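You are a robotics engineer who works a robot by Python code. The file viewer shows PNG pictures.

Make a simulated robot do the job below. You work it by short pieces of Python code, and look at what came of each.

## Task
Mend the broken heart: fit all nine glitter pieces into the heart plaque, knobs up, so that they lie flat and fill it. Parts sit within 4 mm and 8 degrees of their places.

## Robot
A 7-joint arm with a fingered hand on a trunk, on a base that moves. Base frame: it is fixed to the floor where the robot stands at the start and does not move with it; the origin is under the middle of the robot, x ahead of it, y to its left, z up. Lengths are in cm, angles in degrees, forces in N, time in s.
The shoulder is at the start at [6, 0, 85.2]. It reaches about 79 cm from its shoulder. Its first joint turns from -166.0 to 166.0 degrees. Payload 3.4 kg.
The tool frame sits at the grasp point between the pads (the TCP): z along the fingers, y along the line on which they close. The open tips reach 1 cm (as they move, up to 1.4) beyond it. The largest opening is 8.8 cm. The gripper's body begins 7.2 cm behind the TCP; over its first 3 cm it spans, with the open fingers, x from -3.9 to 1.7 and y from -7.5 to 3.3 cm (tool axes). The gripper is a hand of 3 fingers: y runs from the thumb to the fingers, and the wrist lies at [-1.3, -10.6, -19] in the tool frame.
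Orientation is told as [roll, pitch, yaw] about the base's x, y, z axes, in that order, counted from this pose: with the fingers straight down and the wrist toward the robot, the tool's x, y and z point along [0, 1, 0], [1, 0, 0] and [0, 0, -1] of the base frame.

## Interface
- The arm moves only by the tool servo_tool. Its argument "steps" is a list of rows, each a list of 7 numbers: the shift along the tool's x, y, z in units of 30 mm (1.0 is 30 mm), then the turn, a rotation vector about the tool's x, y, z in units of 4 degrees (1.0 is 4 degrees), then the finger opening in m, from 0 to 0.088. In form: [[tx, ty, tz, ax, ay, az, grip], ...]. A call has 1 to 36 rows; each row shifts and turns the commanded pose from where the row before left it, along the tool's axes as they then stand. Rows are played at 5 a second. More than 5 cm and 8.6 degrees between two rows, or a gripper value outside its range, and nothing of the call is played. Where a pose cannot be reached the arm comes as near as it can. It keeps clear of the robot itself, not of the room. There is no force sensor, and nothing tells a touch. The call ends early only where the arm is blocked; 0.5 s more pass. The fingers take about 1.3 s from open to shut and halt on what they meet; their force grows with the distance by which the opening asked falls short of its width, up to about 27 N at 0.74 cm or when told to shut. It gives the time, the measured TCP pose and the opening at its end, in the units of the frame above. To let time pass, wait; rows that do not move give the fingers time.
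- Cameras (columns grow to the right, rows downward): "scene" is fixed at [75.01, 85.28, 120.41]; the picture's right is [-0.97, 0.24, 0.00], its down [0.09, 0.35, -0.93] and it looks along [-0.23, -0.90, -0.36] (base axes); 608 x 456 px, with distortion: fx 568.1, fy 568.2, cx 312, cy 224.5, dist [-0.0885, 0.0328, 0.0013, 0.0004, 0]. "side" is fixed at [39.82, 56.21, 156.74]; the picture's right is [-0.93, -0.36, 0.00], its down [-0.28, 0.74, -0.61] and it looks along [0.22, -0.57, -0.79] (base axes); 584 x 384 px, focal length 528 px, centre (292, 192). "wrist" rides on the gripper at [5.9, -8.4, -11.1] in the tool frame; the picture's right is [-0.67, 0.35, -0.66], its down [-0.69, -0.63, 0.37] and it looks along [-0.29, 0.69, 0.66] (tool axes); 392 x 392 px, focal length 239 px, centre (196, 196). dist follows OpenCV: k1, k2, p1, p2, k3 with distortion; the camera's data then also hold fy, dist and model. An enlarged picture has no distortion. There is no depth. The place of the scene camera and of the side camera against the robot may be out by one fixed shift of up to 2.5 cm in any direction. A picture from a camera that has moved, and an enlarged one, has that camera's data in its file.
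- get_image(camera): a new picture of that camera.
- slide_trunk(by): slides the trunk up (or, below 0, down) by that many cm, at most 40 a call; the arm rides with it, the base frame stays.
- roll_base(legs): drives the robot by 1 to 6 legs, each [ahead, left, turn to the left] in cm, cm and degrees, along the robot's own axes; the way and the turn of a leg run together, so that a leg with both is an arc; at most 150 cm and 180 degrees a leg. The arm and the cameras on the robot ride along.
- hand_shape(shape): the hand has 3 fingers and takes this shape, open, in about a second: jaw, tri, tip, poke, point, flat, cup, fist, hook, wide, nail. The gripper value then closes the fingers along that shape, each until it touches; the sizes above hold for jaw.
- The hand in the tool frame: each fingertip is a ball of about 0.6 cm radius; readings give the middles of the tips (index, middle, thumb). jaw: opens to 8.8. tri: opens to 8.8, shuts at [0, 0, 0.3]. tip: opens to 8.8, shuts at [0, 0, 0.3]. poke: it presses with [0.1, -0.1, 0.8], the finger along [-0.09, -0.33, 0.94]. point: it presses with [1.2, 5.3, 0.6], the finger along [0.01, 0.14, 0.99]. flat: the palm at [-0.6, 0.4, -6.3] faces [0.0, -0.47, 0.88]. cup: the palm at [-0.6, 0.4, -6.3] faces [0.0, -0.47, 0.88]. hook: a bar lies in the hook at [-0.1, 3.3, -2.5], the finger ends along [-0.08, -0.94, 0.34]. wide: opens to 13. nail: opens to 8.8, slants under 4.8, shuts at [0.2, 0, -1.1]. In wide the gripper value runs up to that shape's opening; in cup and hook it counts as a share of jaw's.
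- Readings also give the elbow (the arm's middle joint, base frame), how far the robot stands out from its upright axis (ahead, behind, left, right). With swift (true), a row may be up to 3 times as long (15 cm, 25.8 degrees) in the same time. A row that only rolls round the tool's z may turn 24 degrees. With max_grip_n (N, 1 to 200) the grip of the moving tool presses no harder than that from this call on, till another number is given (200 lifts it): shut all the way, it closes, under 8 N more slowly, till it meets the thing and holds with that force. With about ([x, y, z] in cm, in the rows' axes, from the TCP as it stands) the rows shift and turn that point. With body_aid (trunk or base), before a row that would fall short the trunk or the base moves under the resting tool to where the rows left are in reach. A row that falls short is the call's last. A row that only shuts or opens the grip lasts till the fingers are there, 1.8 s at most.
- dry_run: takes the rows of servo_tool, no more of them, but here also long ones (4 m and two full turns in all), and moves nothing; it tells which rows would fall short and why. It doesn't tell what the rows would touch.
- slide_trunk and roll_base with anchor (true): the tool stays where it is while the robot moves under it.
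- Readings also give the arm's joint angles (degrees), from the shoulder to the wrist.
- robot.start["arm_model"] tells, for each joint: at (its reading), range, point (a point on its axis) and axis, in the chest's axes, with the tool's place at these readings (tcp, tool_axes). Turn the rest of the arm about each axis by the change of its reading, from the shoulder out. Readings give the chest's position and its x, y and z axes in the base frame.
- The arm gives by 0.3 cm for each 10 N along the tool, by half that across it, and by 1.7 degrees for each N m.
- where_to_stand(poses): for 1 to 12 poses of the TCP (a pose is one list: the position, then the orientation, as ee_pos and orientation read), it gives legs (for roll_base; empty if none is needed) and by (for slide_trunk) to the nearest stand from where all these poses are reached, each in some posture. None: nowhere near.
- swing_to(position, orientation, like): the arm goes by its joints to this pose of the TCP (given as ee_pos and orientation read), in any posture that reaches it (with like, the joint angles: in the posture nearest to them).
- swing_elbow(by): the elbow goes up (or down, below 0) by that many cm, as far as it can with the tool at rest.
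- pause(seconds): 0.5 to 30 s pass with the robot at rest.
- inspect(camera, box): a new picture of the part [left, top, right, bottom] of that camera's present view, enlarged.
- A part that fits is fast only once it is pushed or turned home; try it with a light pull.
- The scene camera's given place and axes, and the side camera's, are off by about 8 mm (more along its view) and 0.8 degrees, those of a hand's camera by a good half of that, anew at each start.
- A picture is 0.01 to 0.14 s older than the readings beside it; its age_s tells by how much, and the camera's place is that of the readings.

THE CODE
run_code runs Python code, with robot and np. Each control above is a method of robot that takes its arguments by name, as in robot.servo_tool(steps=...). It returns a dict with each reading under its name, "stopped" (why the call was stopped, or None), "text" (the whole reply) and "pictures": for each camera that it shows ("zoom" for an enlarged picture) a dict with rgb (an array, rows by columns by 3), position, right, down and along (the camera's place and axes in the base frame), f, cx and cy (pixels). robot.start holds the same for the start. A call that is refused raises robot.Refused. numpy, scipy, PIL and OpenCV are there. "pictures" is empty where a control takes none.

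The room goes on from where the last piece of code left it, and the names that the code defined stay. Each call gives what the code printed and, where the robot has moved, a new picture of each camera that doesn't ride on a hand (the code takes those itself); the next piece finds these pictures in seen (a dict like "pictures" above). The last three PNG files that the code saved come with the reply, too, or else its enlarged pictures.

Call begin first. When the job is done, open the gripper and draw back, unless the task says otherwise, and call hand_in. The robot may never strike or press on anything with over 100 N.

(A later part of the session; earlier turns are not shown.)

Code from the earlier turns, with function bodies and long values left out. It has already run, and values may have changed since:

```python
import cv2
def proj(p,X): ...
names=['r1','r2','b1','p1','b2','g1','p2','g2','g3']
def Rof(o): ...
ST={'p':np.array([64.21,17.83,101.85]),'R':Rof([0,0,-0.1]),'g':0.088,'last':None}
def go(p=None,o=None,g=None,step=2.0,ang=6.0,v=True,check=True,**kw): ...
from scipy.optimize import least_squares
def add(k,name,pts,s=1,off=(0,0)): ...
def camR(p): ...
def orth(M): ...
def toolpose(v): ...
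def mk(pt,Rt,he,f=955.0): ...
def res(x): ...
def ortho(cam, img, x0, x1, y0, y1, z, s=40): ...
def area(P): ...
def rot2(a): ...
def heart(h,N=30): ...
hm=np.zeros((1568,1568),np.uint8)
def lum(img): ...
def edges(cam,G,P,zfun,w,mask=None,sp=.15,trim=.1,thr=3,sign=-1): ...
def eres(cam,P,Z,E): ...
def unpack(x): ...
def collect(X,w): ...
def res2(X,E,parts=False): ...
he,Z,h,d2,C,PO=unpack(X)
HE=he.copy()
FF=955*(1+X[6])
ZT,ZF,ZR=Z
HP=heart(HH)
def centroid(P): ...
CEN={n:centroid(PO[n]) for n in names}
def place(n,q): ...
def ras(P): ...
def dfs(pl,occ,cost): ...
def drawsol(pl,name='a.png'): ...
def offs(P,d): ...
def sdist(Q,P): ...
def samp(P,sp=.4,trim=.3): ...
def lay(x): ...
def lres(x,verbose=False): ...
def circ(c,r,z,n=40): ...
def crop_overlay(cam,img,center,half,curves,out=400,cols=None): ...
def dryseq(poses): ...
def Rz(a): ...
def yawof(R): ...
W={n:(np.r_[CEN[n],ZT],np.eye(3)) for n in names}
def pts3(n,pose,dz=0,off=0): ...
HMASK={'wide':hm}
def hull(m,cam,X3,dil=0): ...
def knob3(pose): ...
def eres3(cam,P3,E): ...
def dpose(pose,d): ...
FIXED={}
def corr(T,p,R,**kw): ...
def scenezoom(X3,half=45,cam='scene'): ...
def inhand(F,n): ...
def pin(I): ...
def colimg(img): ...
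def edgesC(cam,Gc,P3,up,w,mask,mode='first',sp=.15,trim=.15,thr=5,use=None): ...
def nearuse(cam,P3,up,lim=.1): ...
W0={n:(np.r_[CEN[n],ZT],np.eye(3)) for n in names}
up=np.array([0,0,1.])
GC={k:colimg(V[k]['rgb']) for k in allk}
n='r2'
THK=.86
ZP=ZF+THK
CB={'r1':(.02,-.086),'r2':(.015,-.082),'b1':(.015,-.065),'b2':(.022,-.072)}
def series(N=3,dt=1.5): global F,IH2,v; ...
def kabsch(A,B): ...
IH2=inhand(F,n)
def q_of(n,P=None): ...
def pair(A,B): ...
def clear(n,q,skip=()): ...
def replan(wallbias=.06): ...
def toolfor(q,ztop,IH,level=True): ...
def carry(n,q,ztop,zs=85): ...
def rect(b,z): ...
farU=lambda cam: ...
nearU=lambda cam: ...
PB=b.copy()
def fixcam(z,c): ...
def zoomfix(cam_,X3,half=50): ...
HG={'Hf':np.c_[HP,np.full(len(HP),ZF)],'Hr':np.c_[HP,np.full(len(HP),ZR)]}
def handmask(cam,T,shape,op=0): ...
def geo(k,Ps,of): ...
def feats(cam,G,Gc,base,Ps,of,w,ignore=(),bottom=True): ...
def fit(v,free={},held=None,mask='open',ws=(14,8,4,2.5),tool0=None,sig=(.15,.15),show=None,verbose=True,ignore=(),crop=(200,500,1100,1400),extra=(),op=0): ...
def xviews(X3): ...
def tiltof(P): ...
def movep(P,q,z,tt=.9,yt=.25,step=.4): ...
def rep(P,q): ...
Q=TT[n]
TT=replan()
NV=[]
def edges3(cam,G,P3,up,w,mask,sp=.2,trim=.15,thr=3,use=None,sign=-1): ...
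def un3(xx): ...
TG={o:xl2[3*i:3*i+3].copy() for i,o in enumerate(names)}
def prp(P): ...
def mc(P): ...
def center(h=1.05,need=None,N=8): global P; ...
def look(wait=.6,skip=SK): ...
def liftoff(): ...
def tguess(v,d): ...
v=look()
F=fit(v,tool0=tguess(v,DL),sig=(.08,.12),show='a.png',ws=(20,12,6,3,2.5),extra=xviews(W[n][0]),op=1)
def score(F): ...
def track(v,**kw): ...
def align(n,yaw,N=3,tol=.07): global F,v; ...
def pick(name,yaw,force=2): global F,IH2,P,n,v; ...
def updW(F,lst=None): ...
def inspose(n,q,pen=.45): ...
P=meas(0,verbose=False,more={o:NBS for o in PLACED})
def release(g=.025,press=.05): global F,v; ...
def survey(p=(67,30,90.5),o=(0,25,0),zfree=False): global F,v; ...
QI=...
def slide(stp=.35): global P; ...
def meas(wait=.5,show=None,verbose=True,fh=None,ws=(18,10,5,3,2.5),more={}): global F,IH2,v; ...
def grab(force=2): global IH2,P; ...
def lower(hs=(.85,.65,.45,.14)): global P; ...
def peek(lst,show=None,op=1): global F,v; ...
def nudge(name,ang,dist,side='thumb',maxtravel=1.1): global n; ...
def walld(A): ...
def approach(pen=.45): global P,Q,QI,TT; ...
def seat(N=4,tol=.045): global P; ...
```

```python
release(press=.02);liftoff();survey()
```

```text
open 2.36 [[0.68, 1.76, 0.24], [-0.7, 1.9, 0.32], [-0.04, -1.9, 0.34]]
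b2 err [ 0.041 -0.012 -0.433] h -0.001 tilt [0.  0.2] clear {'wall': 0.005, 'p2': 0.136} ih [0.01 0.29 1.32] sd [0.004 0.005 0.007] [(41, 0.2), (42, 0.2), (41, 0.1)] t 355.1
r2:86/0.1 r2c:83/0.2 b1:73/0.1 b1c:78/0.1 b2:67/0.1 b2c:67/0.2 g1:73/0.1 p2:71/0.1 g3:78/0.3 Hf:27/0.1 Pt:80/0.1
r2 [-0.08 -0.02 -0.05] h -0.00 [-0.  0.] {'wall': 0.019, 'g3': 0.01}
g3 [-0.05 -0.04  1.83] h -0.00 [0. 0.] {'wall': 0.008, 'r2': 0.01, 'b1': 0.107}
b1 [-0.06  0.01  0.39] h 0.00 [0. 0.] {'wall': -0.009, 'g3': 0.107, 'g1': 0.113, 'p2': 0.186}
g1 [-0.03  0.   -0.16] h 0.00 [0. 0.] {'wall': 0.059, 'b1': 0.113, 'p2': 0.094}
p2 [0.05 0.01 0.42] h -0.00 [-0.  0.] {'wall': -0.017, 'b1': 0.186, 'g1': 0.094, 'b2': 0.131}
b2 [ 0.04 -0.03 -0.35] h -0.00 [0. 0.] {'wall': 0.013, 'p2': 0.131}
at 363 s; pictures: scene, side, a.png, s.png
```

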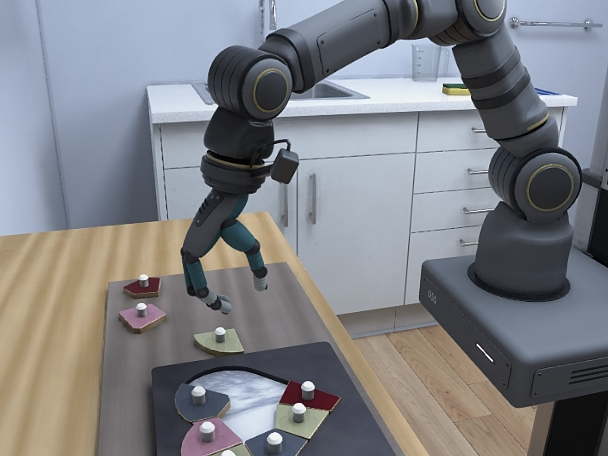

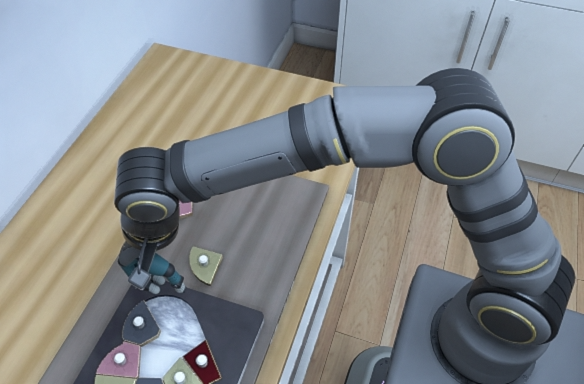

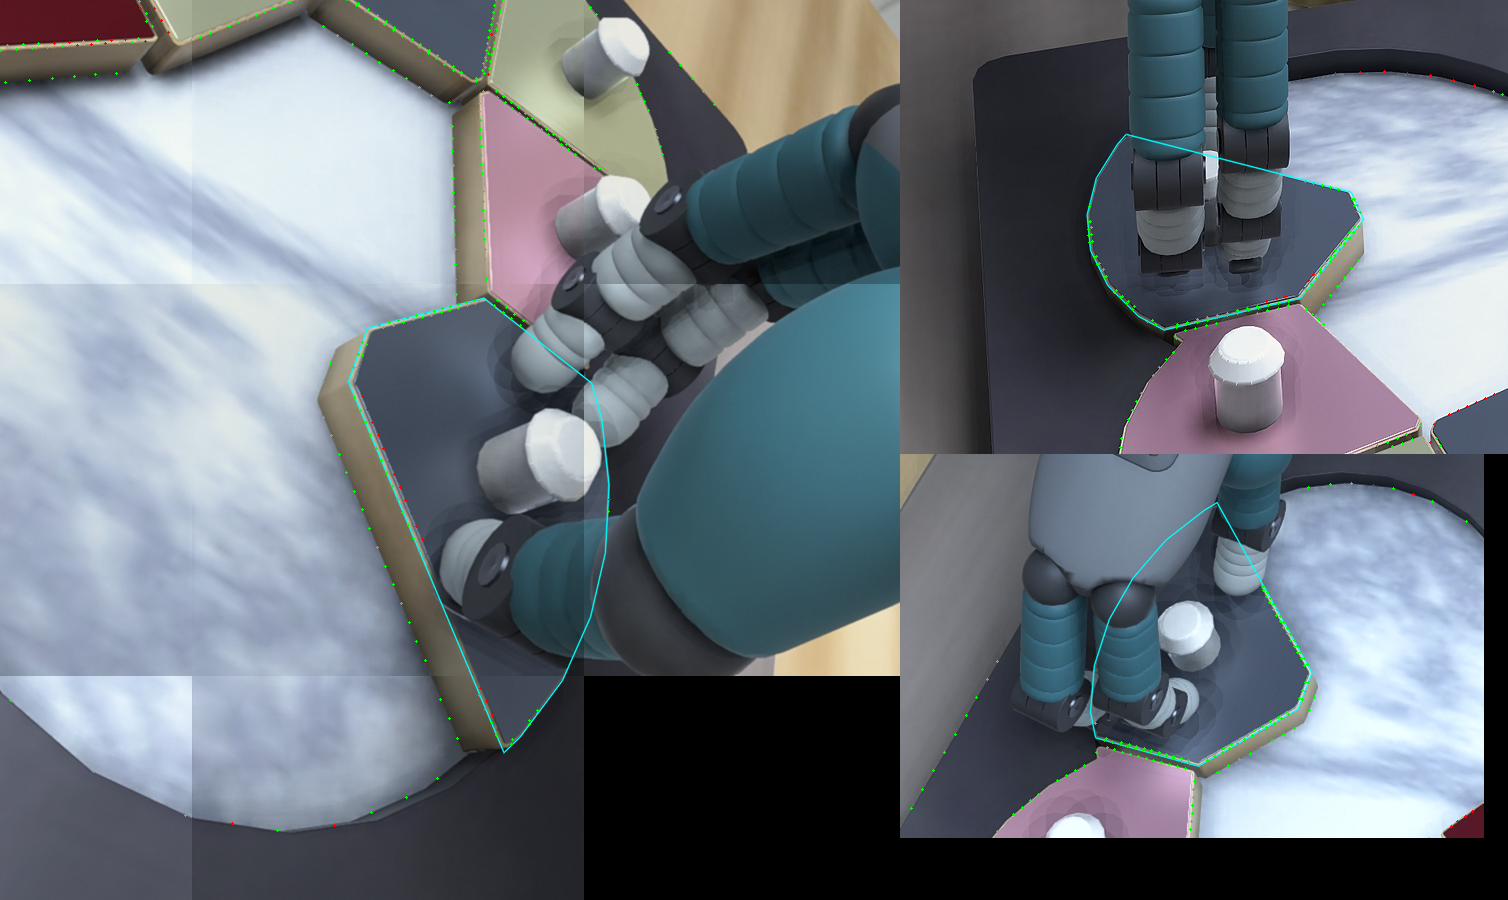

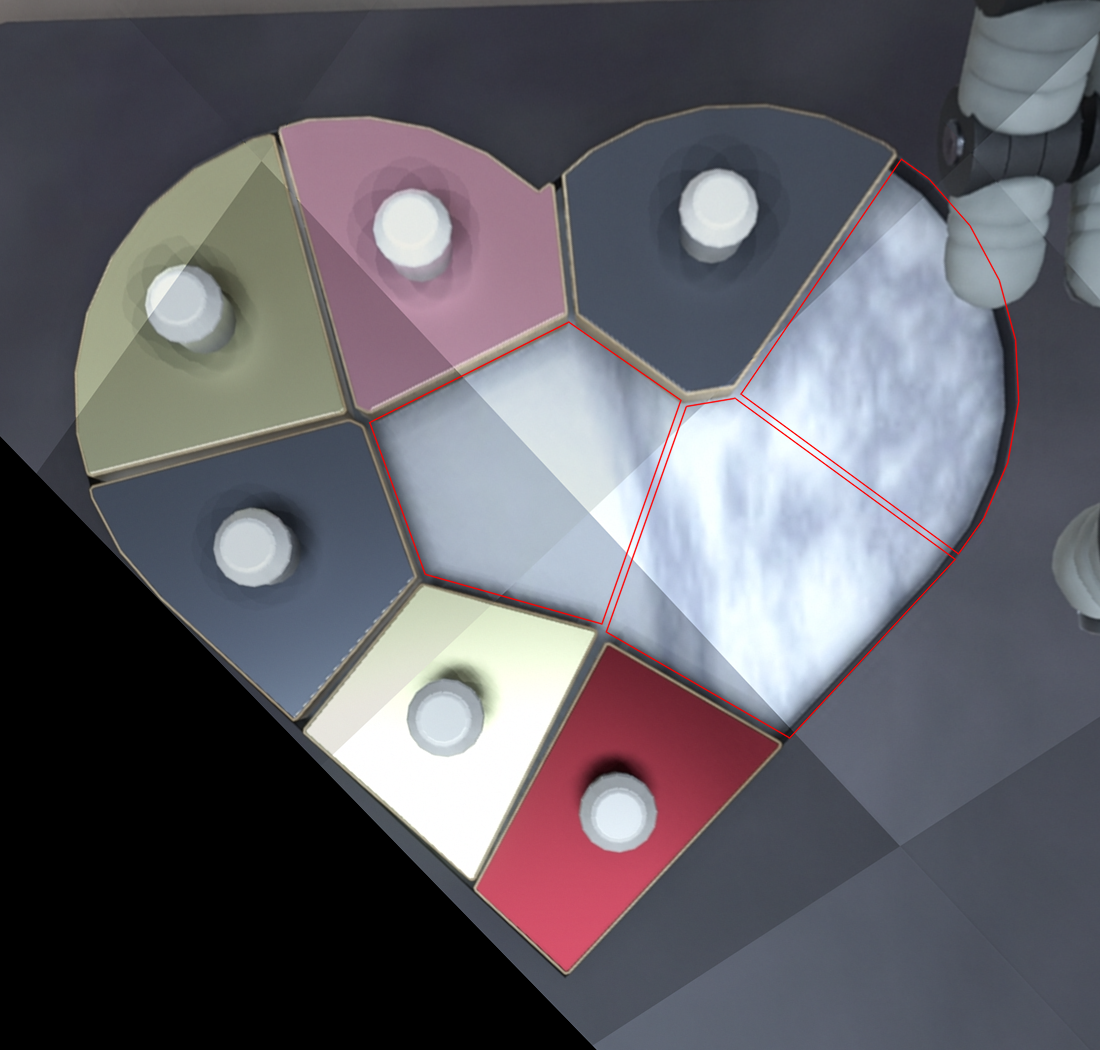

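```python
go([68,24,88],[0,0,30],v=False)
print(dryseq([([*CEN['g2'],85],[0,0,85]),([*CEN['g2'],79.3],[0,0,85]),([*CEN['g2'],85],[0,0,85]),([69,24,85],[0,0,20]),([*TG['g2'][:2],80.7],[0,0,-45])]))
pick('g2',85)
if abs(IH2[0][1])<.45 and np.linalg.norm(tiltof(P))<4.5: approach(.2)
```

```text
every row is in reach
hover [ 0.062  0.004 -0.064] [ 0.014  0.019  0.001  0.007 -0.004  0.08 ] (67, 0.1)
 knob in tool [0.032 0.136 1.358] [ 0.11 -0.03 85.21] (38, 0.1)
 knob in tool [0.042 0.021 1.324] [ 0.12 -0.03 85.21] (39, 0.1)
 knob in tool [-0.08   0.09   1.291] [ 0.11 -0.03 85.21] (39, 0.1)
shut 0.42 [[0.77, 0.69, 0.33], [-0.69, 1.01, 0.4], [0.03, -1.12, 0.35]]
  g2 [68.674 19.34  78.003] yaw -1.41 tilt [-0.1  0. ] ih [-0.1   0.22  1.26] [(48, 0.1), (52, 0.1), (44, 0.1)] [[0.69, 0.76, 0.42], [-0.69, 1.01, 0.4], [0.03, -1.12, 0.35]]
  g2 [68.696 19.272 78.986] yaw -1.60 tilt [ 1.5 -0.4] ih [-0.07  0.21  1.26] [(49, 0.1), (53, 0.2), (44, 0.1)] [[0.69, 0.76, 0.42], [-0.69, 1.01, 0.4], [0.03, -1.12, 0.35]]
target [-0.02 -0.   -0.14] {'wall': 0.057, 'b2': 0.113} insert [-0.113  0.088 -0.476] {'wall': 0.105, 'b2': 0.112}
cmd [69.568 29.224 82.174] [ -1.417   0.298 -43.655] got [69.59, 29.13, 82.17] [-1.2, 0.0, -43.8] open 0.42 q [-39.1, 29.8, -16.4, 100.7, -39.8, 44.6, 96.4] t 387.7
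 tool [69.591 29.069 82.211] [ -1.18  -0.08 -43.77] d [-0.15  0.03 -0.03] sd [0.004 0.005 0.006] [-0.3  0.5  0.1  0.1]
     r2:8/0.7 b2:65/0.4 b2c:71/0.4 p2:17/0.4 g2:47/0.1 g3:12/0.2 Hf:19/0.1 Pt:26/0.1
     p1b:5/0.2 b2:35/0.3 b2c:42/0.4 g2:30/0.1 Hf:14/0.8 Pt:15/0.3
     Pt:3/0.2
   g2 [69.909 29.08  80.921] yaw -130.88 tilt [ 0.22 -0.35] d [ 0.23  0.23 -0.03  0.44  0.65 -0.32  0.  ] sd [0.009 0.018 0.024]
g2 err [ 0.263  0.076 -0.438] h 1.504 tilt [ 0.2 -0.4] clear {'wall': 0.026, 'b2': -0.119} ih [0.25 0.22 1.29] sd [0.009 0.018 0.024] [(47, 0.1), (30, 0.1), None] t 388.2
at 388 s; pictures: scene, side, a.png
```

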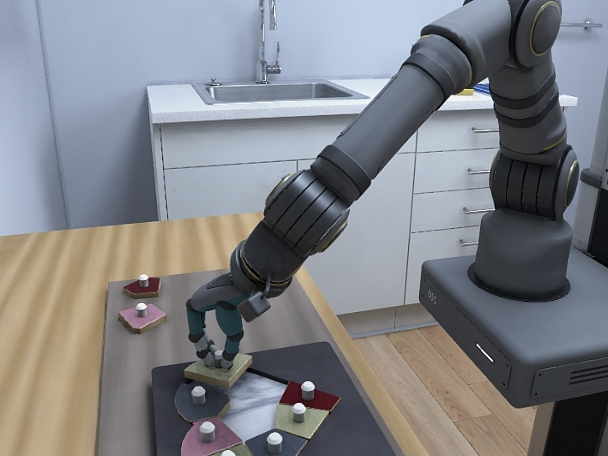

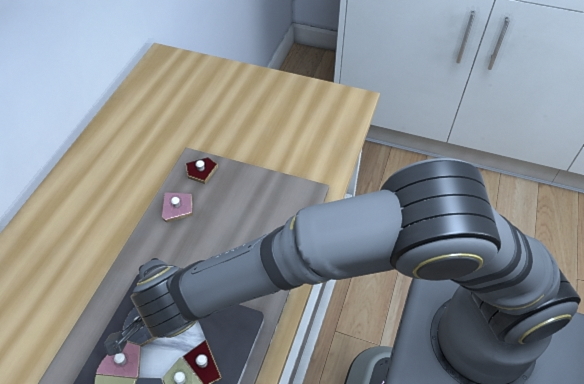

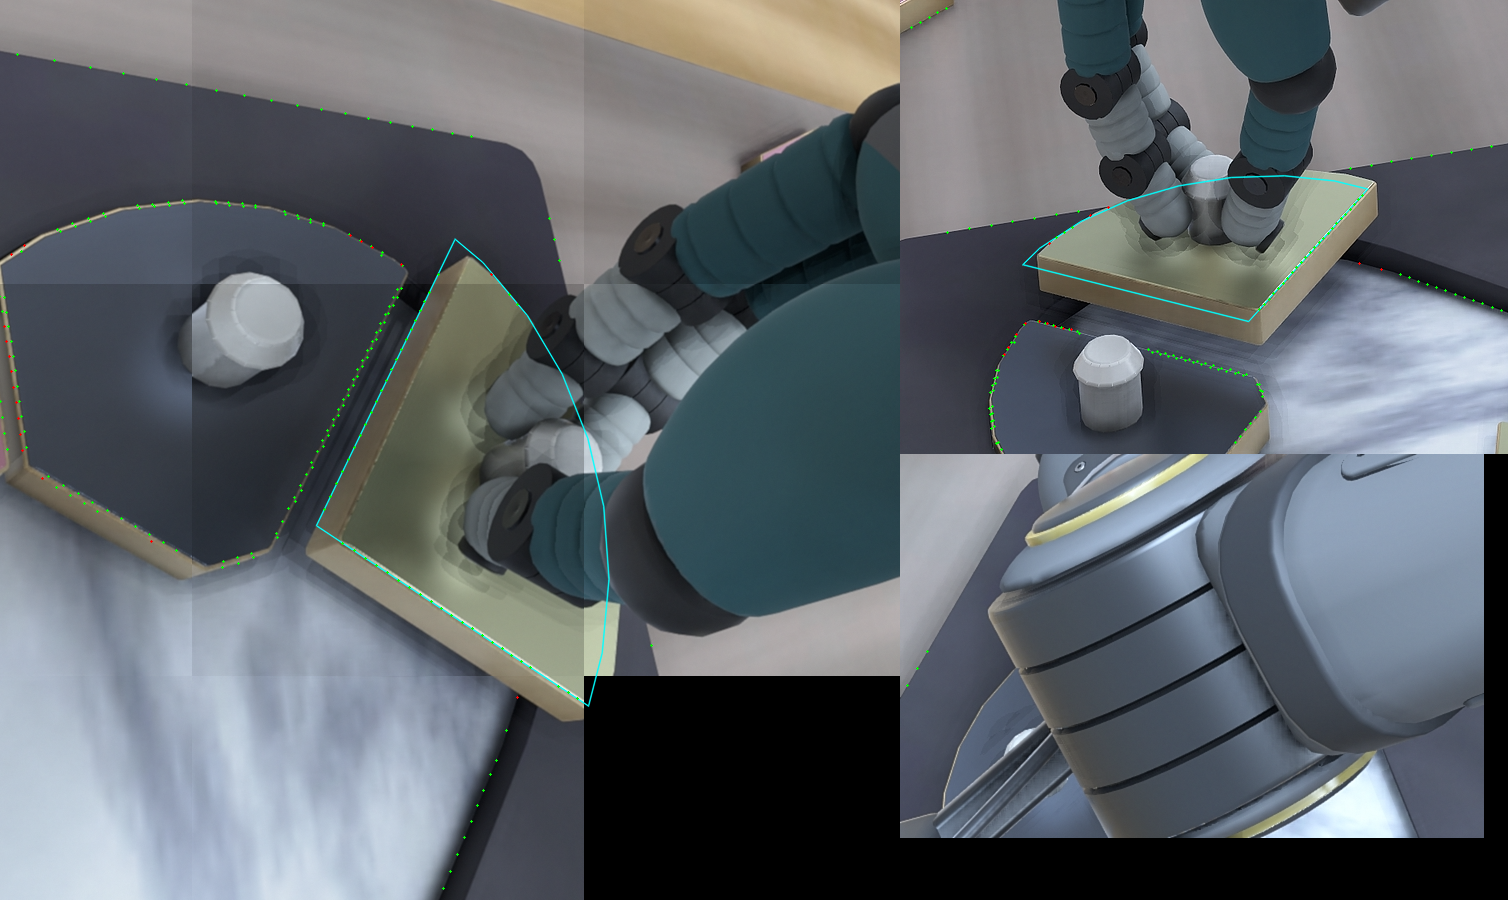

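```python
for o in ('g1','g2','g3','p1','p2'): CB[o]=(.02,-.075)
def feats(cam,G,Gc,base,Ps,of,w0,ignore=(),bottom=True):
    g={n_:geo(n_,Ps,of) for n_ in names};E={};base=base.copy();vis=[]
    for k in names:
        if (Ps[k][0]-cam['position'])@cam['along']<3: continue
        q=proj(cam,Ps[k][0])[0]
        if -400<q[0]<G.shape[1]+400 and -400<q[1]<G.shape[0]+400: vis.append(k);hull(base,cam,knob3(Ps[k]),2)
    for k in vis:
        if k in ignore: continue
        w=min(w0,WH[0]) if (k==n and ST['g']==0) else w0
        m=base.copy()
        for o in vis:
            dz=Ps[o][0][2]-Ps[k][0][2]
            if o!=k and dz>.12: hull(m,cam,np.vstack([g[o],pts3(o,Ps[o],-min(dz,THK))]),3)
        u=Ps[k][1][:,2]
        E[k]=edges3(cam,G,g[k],u,w,m)
        if k[0] in 'rb': E[k+'c']=edgesC(cam,Gc,geo(k+'c',Ps,of),u,w,m,sp=.2)
        else:
            ch=(Gc[...,0]-Gc[...,1]) if k[0]=='g' else (Gc[...,1]-Gc[...,2])
            E[k+'c']=edges3(cam,ch,geo(k+'c',Ps,of),u,max(w,4.01),m,thr=2,sign=1,use=nearuse(cam,g[k],u,-.1),sp=.3)
        if bottom:
            zb=Ps[k][0][2]-THK
            for o in vis:
                dz=Ps[o][0][2]-zb
                if o!=k and dz>.05: hull(m,cam,np.vstack([g[o],pts3(o,Ps[o],-min(dz,THK))]),3)
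            inheart=sdist(Ps[k][0][None,:2],HP)[0]<0
            if zb<ZR and inheart:
                if np.all((HG['Hr']-cam['position'])@cam['along']>1):
                    mm=np.ones_like(m);q=np.round(proj(cam,HG['Hr'])).astype(np.int32);cv2.fillPoly(mm,[q],0);cv2.polylines(mm,[q],True,1,7);m|=mm
                else: continue
            if zb<ZF-.5: hull(m,cam,np.vstack([rect(PB,ZR),rect(PB,77.1)]),3)
            P3=geo(k+'b',Ps,of);E[k+'b']=edgesC(cam,Gc,P3,u,w,m,'max',sp=.3,use=nearuse(cam,P3,u,.3))
    m=base.copy();w=w0
    for o in vis: hull(m,cam,np.vstack([g[o],pts3(o,Ps[o],-THK)]),4)
    far=~nearuse(cam,HG['Hr'],up,0)
    for k,u in (('Hf',far),('Hr',~far)): E[k]=edges3(cam,G,HG[k],up,w,m,thr=6,use=u,trim=.1,sp=.25)
    for k,f in FIXED.items(): E[k]=edgesC(cam,Gc,f[0],up,w,m,'max',thr=2,use=f[1](cam),trim=f[2],sp=.5)
    return {k:e for k,e in E.items() if len(e)>2}
WH=[11]
IH2=(np.array([-.07,.21,1.27]),IH2[1])
P=meas(0,show='a.png',fh=[.05,.05,.03,1,1,3],ws=(12,10,6,4,2.5));rep(P,QI)
```

```text
tool [69.584 29.083 82.221] [ -1.24  -0.07 -43.89] d [-0.01  0.01  0.01] sd [0.004 0.005 0.006] [-0.2  0.5  0.   0. ]
     r2:6/2.0 r2c:4/2.1 b2:70/0.3 b2c:71/0.3 p2:19/0.8 p2c:6/0.6 g2:45/0.6 g2c:26/1.6 g2b:13/0.9 g3:12/0.1 g3c:3/3.7 Hf:19/0.3 Pt:27/0.3
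     p1b:5/0.4 b2:36/0.3 b2c:43/0.4 g2:56/1.2 g2c:33/0.5 g2b:33/0.7 Hf:15/0.7 Pt:14/0.4
     
   g2 [69.646 28.845 80.921] yaw -131.88 tilt [ 0.84 -0.75] d [-0.02 -0.02 -0.03  0.42  0.59 -0.88 -0.01] sd [0.005 0.012 0.014]
g2 err [ 0.    -0.16  -1.437] h 1.505 tilt [ 0.8 -0.7] clear {'wall': -0.001, 'b2': 0.185} ih [-0.1   0.21  1.3 ] sd [0.005 0.012 0.014] [(45, 0.6), (56, 1.2), None] t 388.2
at 388 s; pictures: a.png
```

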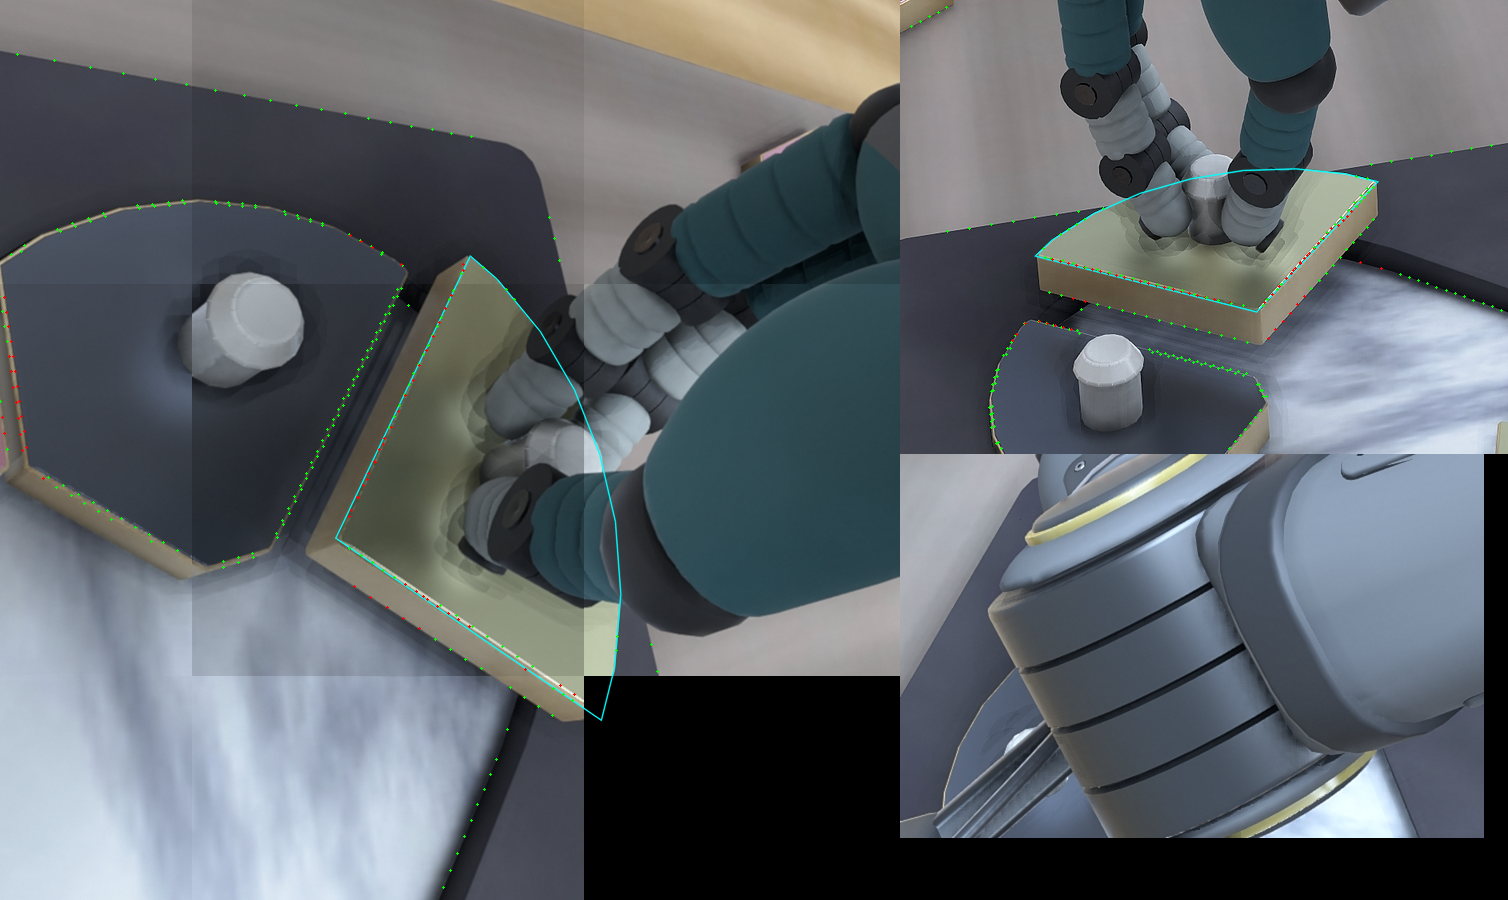

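```python
def inl(F,k):
    return sum(a*np.exp(-(b/.8)**2) for Q_ in F['QQ'] for kk,(a,b) in Q_.items() if kk[:2]==k)
def refit(dys=(0,1.5,-1.5),show=None):
    global F,IH2,P
    ex=xviews(F['P'][n][0]);best=None
    for dy in dys:
        I=(IH2[0],F['T'][1].T@Rz(dy)@F['T'][1]@IH2[1])
        F2=fit(v,free={n:[.06,.06,.04,1,1,3]},held=(n,I),mask='shut',verbose=False,ws=(7,6,5,3,2.5),extra=ex,tool0=F['T'],sig=(.03,.08))
        s=inl(F2,n);print(dy,round(s),F2['P'][n][0],round(yawof(F2['P'][n][1]),2),tiltof(F2['P'][n]))
        if best is None or s>best[0]: best=(s,F2)
    F=fit(v,free={n:[.06,.06,.04,1,1,3]},held=(n,inhand(best[1],n)),mask='shut',ws=(3,2.5),extra=ex,tool0=best[1]['T'],sig=(.03,.08),show=show)
    IH2=inhand(F,n);P=F['P'][n]
refit((0,1.5,3),'a.png');rep(P,QI)
```

```text
0 87 [69.648 28.825 80.898] -131.69 [ 0.695 -1.065]
1.5 80 [69.648 28.825 80.897] -131.67 [ 0.678 -1.079]
3 89 [69.648 28.825 80.897] -131.7 [ 0.695 -1.037]
 tool [69.586 29.083 82.222] [ -1.25  -0.06 -43.88] d [ 0. -0.  0.] sd [0.004 0.005 0.006] [-0.3  0.5  0.   0. ]
     r2:7/2.0 r2c:3/2.0 b2:70/0.3 b2c:71/0.4 p2:19/0.8 p2c:6/0.6 g2:47/0.5 g2c:23/2.7 g2b:12/1.0 g3:12/0.1 g3c:3/3.8 Hf:19/0.2 Pt:26/0.3
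     p1b:3/0.3 b2:36/0.2 b2c:43/0.4 g2:58/1.2 g2c:33/0.6 g2b:32/0.4 Hf:16/0.7 Pt:15/0.3
     
   g2 [69.654 28.818 80.885] yaw -131.60 tilt [ 0.51 -1.26] d [ 0.   -0.01 -0.01  0.22 -0.19  0.09 -0.01] sd [0.007 0.012 0.015]
g2 err [ 0.008 -0.187 -1.158] h 1.469 tilt [ 0.5 -1.3] clear {'wall': -0.03, 'b2': 0.213} ih [-0.11  0.23  1.34] sd [0.007 0.012 0.015] [(47, 0.5), (58, 1.2), None] t 388.2
at 388 s; pictures: a.png
```

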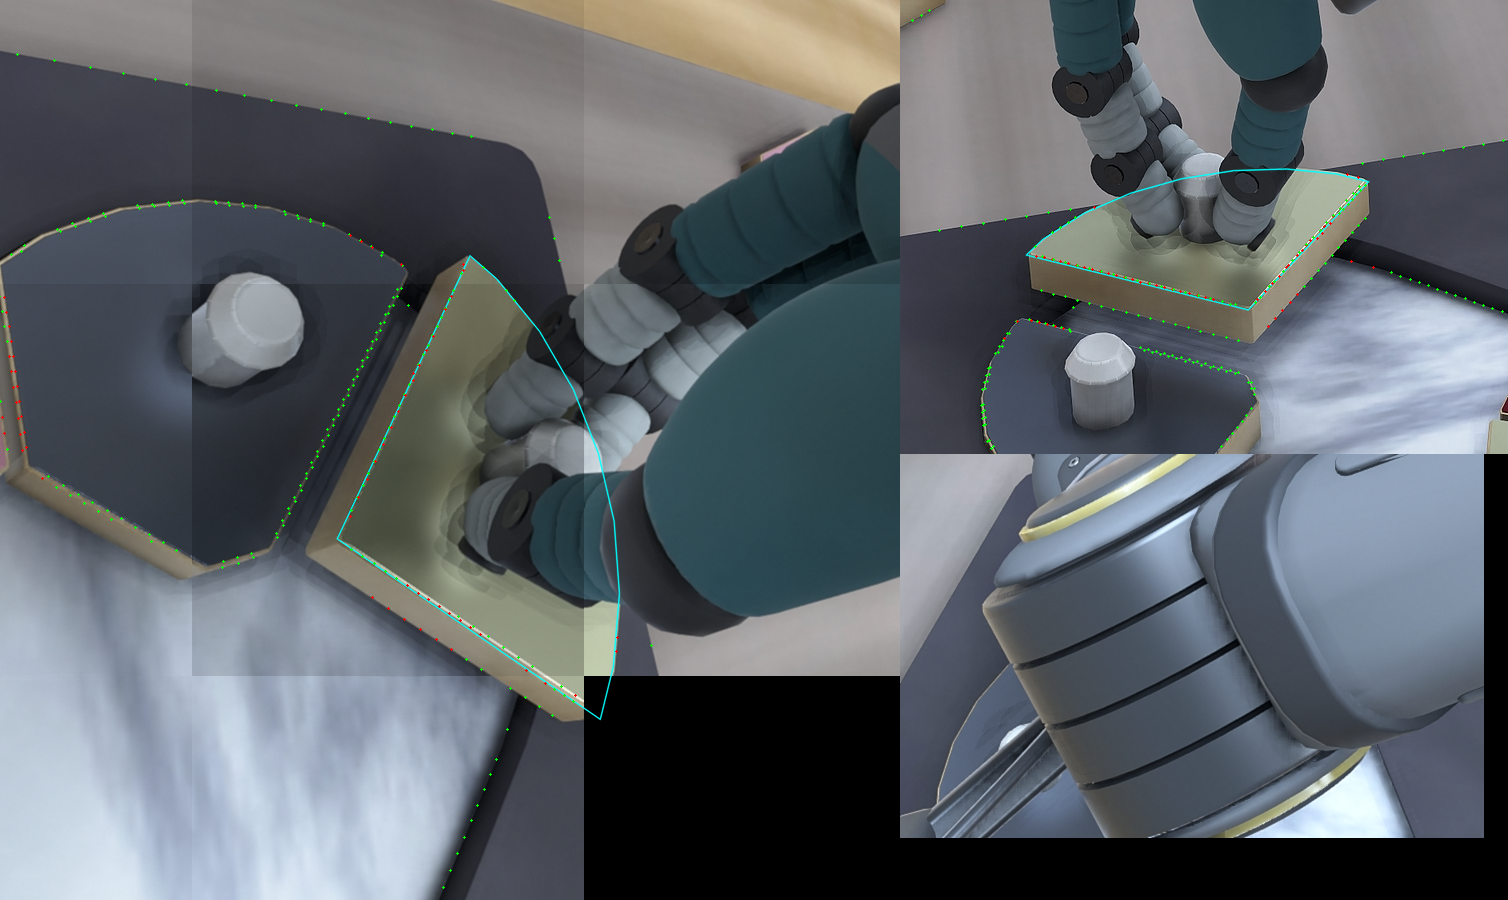

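```python
def chroma(Gc,k): return (Gc[...,0]-Gc[...,1]) if k[0]=='g' else (Gc[...,1]-Gc[...,2])
vv=[(u['Gc'],mk(*T,HE,FF),HMASK['open']) for u,T,o in NV]+[(GC[k],C[k],hm) for k in 'hikl']
for o in ('g1','g2','g3','p1','p2'):
    EA=[]
    for Gc,cam,m in vv:
        P3=pts3(o,W0[o],.02,-.075);e=edges3(cam,chroma(Gc,o),P3,up,5,m,thr=2,sign=1,use=nearuse(cam,P3,up,-.1))
        if len(e)>2: EA.append((cam,e))
    fa=lambda p:np.concatenate([eres3(cam,pts3(o,W0[o],p[0],p[1]),e) for cam,e in EA])
    a=least_squares(fa,[.02,-.06],loss='cauchy',f_scale=.5);print(o,a.x,len(a.fun),np.percentile(abs(a.fun),[50,80]));CB[o]=tuple(a.x)
import inspect as _i
def feats(cam,G,Gc,base,Ps,of,w0,ignore=(),bottom=True):
    g={n_:geo(n_,Ps,of) for n_ in names};E={};base=base.copy();vis=[]
    for k in names:
        if (Ps[k][0]-cam['position'])@cam['along']<3: continue
        q=proj(cam,Ps[k][0])[0]
        if -400<q[0]<G.shape[1]+400 and -400<q[1]<G.shape[0]+400: vis.append(k);hull(base,cam,knob3(Ps[k]),2)
    for k in vis:
        if k in ignore: continue
        hd=(k==n and ST['g']==0);w=min(w0,WH[0]) if hd else w0
        m=base.copy()
        for o in vis:
            dz=Ps[o][0][2]-Ps[k][0][2]
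            if o!=k and dz>.12: hull(m,cam,np.vstack([g[o],pts3(o,Ps[o],-min(dz,THK))]),3)
        u=Ps[k][1][:,2]
        if k[0] in 'rb':
            E[k]=edges3(cam,G,g[k],u,w,m);E[k+'c']=edgesC(cam,Gc,geo(k+'c',Ps,of),u,w,m,sp=.2)
        else:
            nr=nearuse(cam,g[k],u,.1)
            E[k]=edges3(cam,G,g[k],u,w,m,use=~nr)
            E[k+'c']=edges3(cam,chroma(Gc,k),geo(k+'c',Ps,of),u,max(w,4.01),m,thr=2,sign=1,use=nr,sp=.2)
        if bottom:
            zb=Ps[k][0][2]-THK
            for o in vis:
                dz=Ps[o][0][2]-zb
                if o!=k and dz>.05: hull(m,cam,np.vstack([g[o],pts3(o,Ps[o],-min(dz,THK))]),3)
            inheart=sdist(Ps[k][0][None,:2],HP)[0]<0
            if zb<ZR and inheart:
                if np.all((HG['Hr']-cam['position'])@cam['along']>1):
                    mm=np.ones_like(m);q=np.round(proj(cam,HG['Hr'])).astype(np.int32);cv2.fillPoly(mm,[q],0);cv2.polylines(mm,[q],True,1,7);m|=mm
                else: continue
            if zb<ZF-.5: hull(m,cam,np.vstack([rect(PB,ZR),rect(PB,77.1)]),3)
            P3=geo(k+'b',Ps,of);E[k+'b']=edgesC(cam,Gc,P3,u,w,m,'max',sp=.25,use=nearuse(cam,P3,u,.18))
    m=base.copy();w=w0
    for o in vis: hull(m,cam,np.vstack([g[o],pts3(o,Ps[o],-THK)]),4)
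    far=~nearuse(cam,HG['Hr'],up,0)
    for k,u in (('Hf',far),('Hr',~far)): E[k]=edges3(cam,G,HG[k],up,w,m,thr=6,use=u,trim=.1,sp=.25)
    for k,f in FIXED.items(): E[k]=edgesC(cam,Gc,f[0],up,w,m,'max',thr=2,use=f[1](cam),trim=f[2],sp=.5)
    return {k:e for k,e in E.items() if len(e)>2}
refit((0,1.5),'a.png');rep(P,QI)
```

```text
g1 [ 0.011 -0.061] 211 [0.491 0.839]
g2 [ 0.024 -0.06 ] 308 [0.253 0.432]
g3 [ 0.036 -0.056] 212 [0.285 0.613]
p1 [ 0.015 -0.059] 283 [0.184 0.361]
p2 [ 0.033 -0.058] 264 [0.15  0.303]
0 167 [69.641 28.877 80.93 ] -131.04 [ 0.464 -0.529]
1.5 167 [69.641 28.877 80.93 ] -131.04 [ 0.463 -0.531]
 tool [69.577 29.09  82.234] [ -1.19  -0.01 -43.87] d [ 0. -0. -0.] sd [0.004 0.005 0.006] [-0.3  0.5  0.   0. ]
     r2c:4/0.5 b2:70/0.3 b2c:71/0.4 b2b:9/0.7 p2:17/1.3 g2:4/0.2 g2c:42/0.3 g2b:38/0.1 g3c:9/0.2 Hf:19/0.1 Pt:26/0.3
     p1b:4/0.1 b2:36/0.3 b2c:43/0.4 g2:8/0.3 g2c:50/0.3 g2b:41/0.2 Hf:14/0.7 Pt:15/0.2
     
   g2 [69.641 28.879 80.933] yaw -131.04 tilt [ 0.48 -0.51] d [-0.    0.    0.01 -0.04  0.01 -0.    0.  ] sd [0.004 0.008 0.012]
g2 err [-0.005 -0.126 -0.601] h 1.517 tilt [ 0.5 -0.5] clear {'wall': 0.013, 'b2': 0.194} ih [-0.08  0.19  1.3 ] sd [0.004 0.008 0.012] [(4, 0.2), (8, 0.3), None] t 388.2
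at 388 s; pictures: a.png
```

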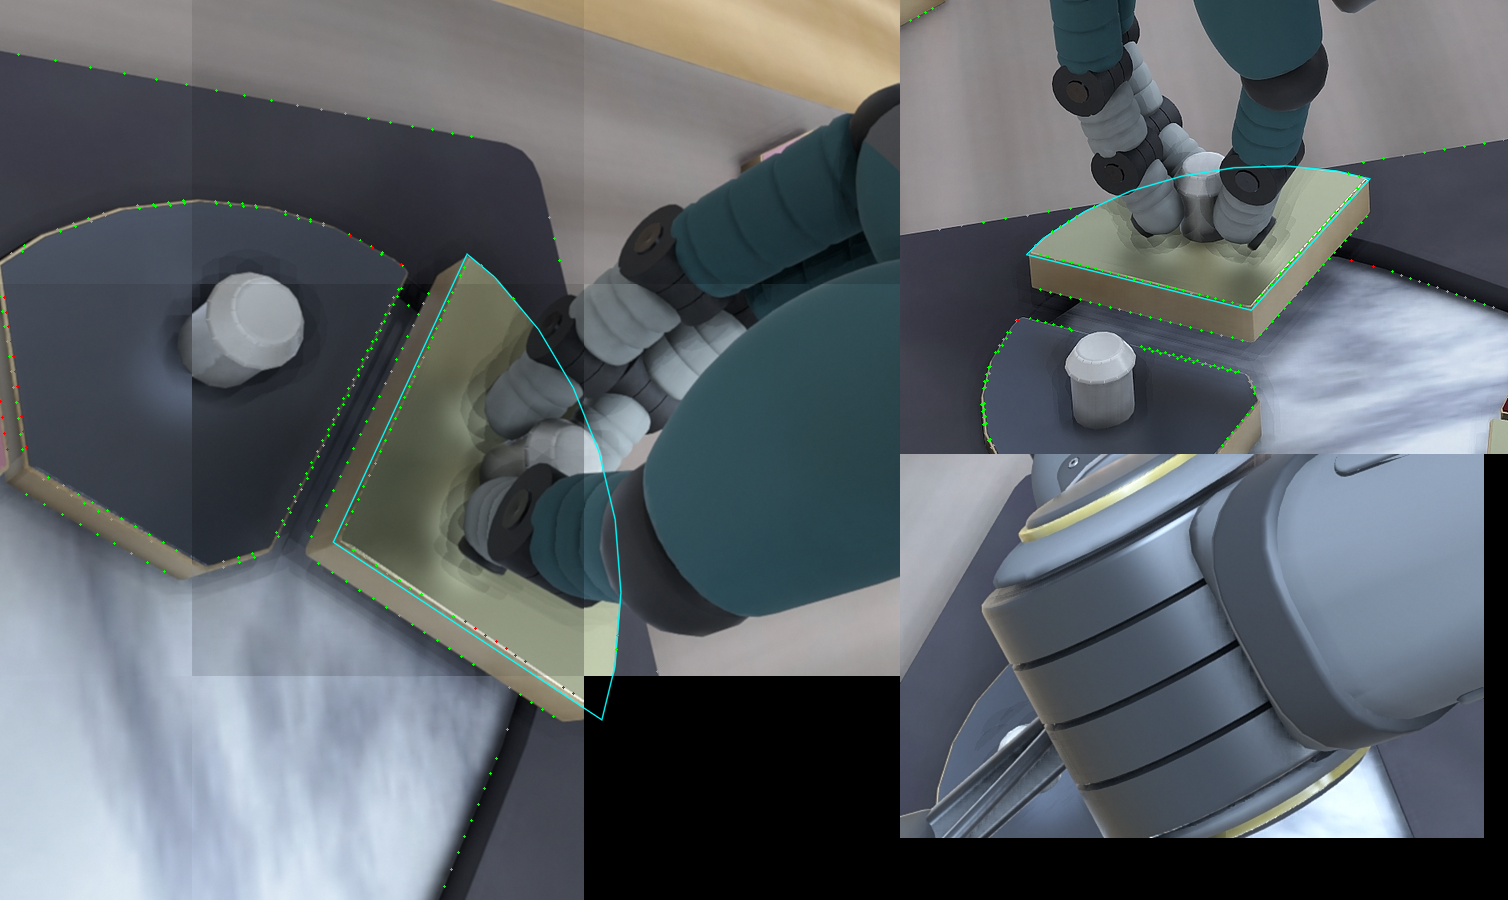

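```python
def rep(P,q):
    qq=q_of(n,P);e=qq-q;e[2]=(e[2]+180)%360-180
    print(n,'err',e.round(3),'h %.3f'%(P[0][2]-ZP),'tilt',tiltof(P).round(1),'clear',clear(n,qq),'ih',IH2[0].round(2),'inl %d'%inl(F,n),'t',ST['last']['t']);return e
if center(1.1) and lower(): slide();e=seat()
```

```text
g2 err [ 0.014 -0.03  -0.118] h 1.072 tilt [ 0.5 -0.5] clear {'wall': 0.09, 'b2': 0.124} ih [-0.08  0.19  1.3 ] inl 166 t 389.7
g2 err [-0.03  -0.054 -0.075] h 0.921 tilt [ 0.5 -0.5] clear {'wall': 0.045, 'b2': 0.171} ih [-0.08  0.19  1.3 ] inl 160 t 390.8
g2 err [-0.045  0.027 -0.126] h 0.687 tilt [ 0.5 -0.5] clear {'wall': 0.102, 'b2': 0.112} ih [-0.08  0.19  1.3 ] inl 131 t 391.9
g2 err [ 0.087 -0.053 -0.069] h 0.410 tilt [ 0.4 -0.6] clear {'wall': 0.089, 'b2': 0.103} ih [-0.08  0.18  1.29] inl 129 t 393.1
g2 err [ 0.043 -0.078 -0.119] h 0.153 tilt [ 0.4 -0.5] clear {'wall': 0.061, 'b2': 0.146} ih [-0.08  0.19  1.29] inl 128 t 394.4
g2 err [ 0.016  0.055 -0.077] h 0.109 tilt [ 0.4 -0.4] clear {'wall': 0.087, 'b2': 0.064} ih [-0.08  0.19  1.29] inl 126 t 395.3
g2 err [ 0.015  0.055 -0.105] h 0.110 tilt [ 0.5 -0.5] clear {'wall': 0.087, 'b2': 0.065} ih [-0.08  0.19  1.29] inl 127 t 396.0
g2 err [-0.019  0.016 -0.002] h -0.024 tilt [0.1 0. ] clear {'wall': 0.067, 'b2': 0.111} ih [-0.08  0.2   1.29] inl 122 t 397.0
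at 397 s; pictures: scene, side, a.png
```

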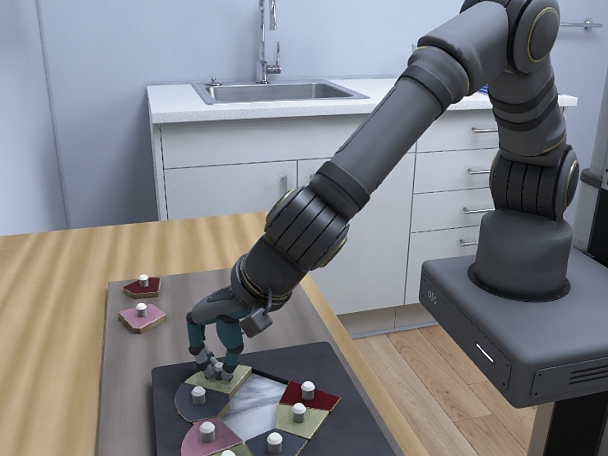

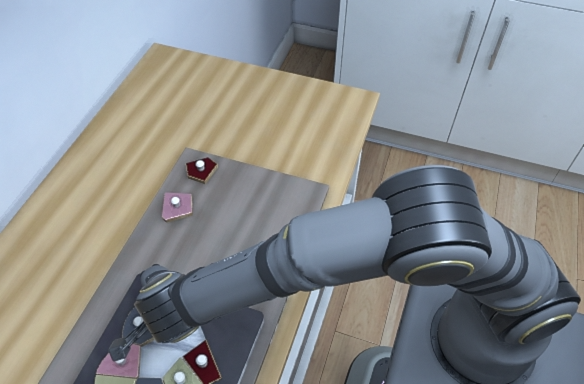

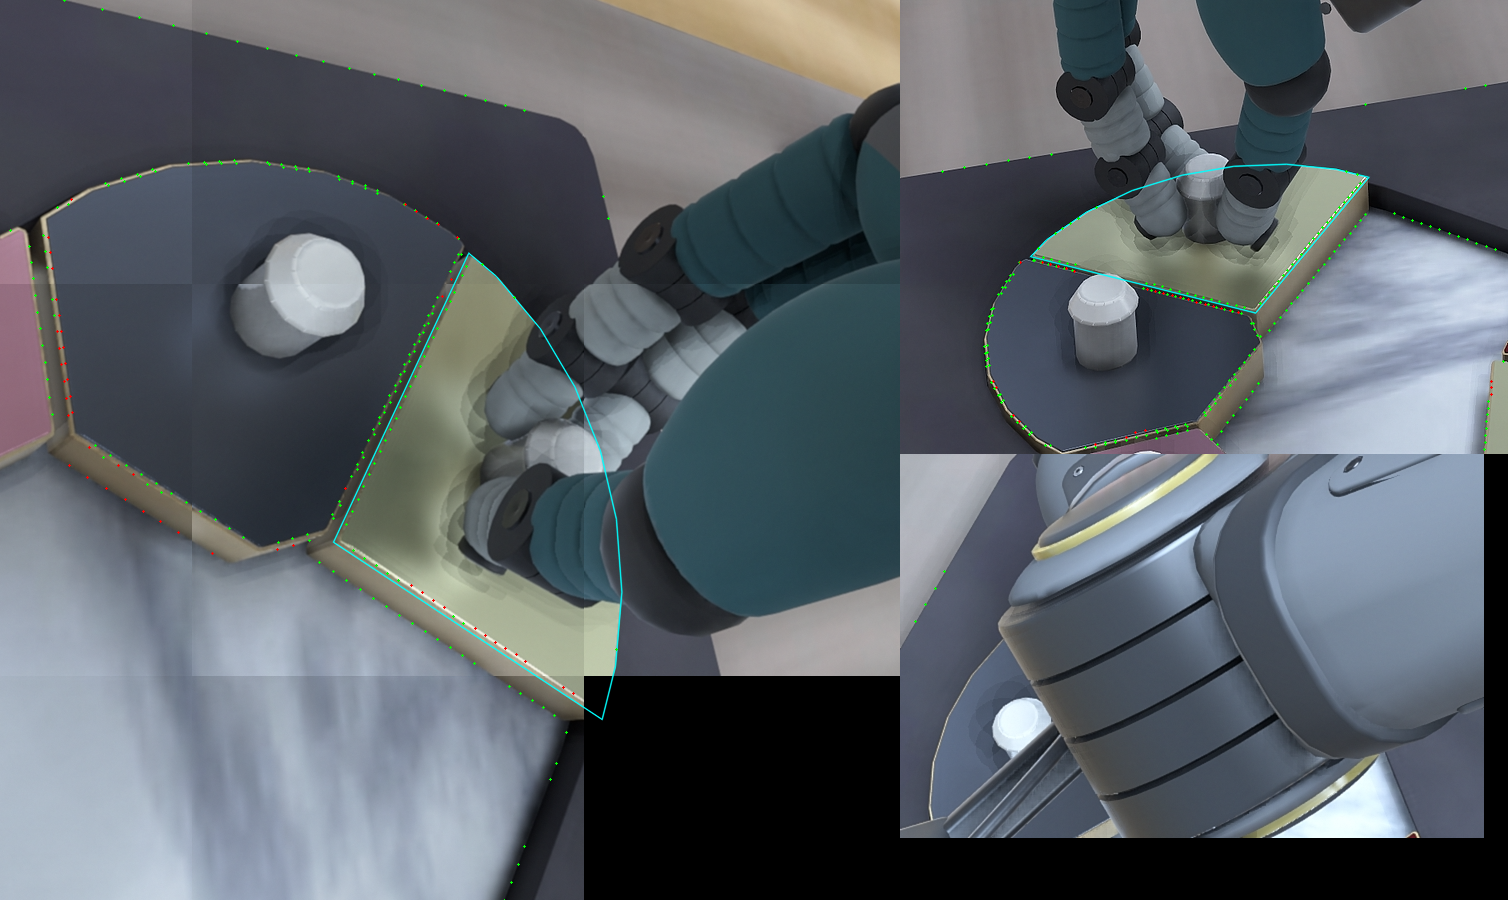

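```python
movep(P,q_of(n,P)+[.075,-.02,0],ZP+.02,step=.1);P=meas(.5,verbose=False);rep(P,Q)
release(press=.01);liftoff();survey(p=(67,27,90.5))
```

```text
g2 err [ 0.034 -0.019 -0.06 ] h 0.033 tilt [ 0.4 -0.4] clear {'wall': 0.025, 'b2': 0.113} ih [-0.08  0.19  1.29] inl 126 t 397.9
open 2.18 [[0.69, 1.84, 0.41], [-0.71, 1.93, 0.43], [-0.01, -1.97, 0.25]]
g2 err [ 0.004 -0.017 -0.885] h -0.022 tilt [-0.   0.1] clear {'wall': 0.022, 'b2': 0.114} ih [-0.08  0.19  1.29] inl 108 t 400.0
r2:60/0.2 r2c:58/0.2 b1:39/0.3 b1c:39/0.1 b1b:11/0.1 b2:77/0.1 b2c:74/0.1 g1:21/0.2 g1c:40/0.1 p2:56/0.1 p2c:19/0.2 p2b:15/0.1 g2:52/0.1 g2c:23/0.2 g3:38/0.1 Hf:18/0.1 Pt:81/0.1
r2 [-0.08 -0.02 -0.04] h -0.00 [0. 0.] {'wall': 0.018, 'g3': 0.008}
g3 [-0.05 -0.05  1.72] h -0.00 [ 0. -0.] {'wall': 0.025, 'r2': 0.008, 'b1': 0.114}
b1 [-0.06  0.01  0.48] h 0.00 [0. 0.] {'wall': -0.008, 'g3': 0.114, 'g1': 0.105, 'p2': 0.182}
g1 [-0.04  0.   -0.13] h 0.00 [0. 0.] {'wall': 0.062, 'b1': 0.105, 'p2': 0.092}
p2 [0.05 0.01 0.44] h 0.00 [-0. -0.] {'wall': -0.016, 'b1': 0.182, 'g1': 0.092, 'b2': 0.132}
b2 [ 0.04 -0.03 -0.35] h -0.00 [0. 0.] {'wall': 0.015, 'p2': 0.132, 'g2': 0.115}
g2 [-0.01 -0.02 -0.94] h -0.00 [ 0. -0.] {'wall': 0.027, 'b2': 0.115}
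at 406 s; pictures: scene, side, a.png, s.png
```

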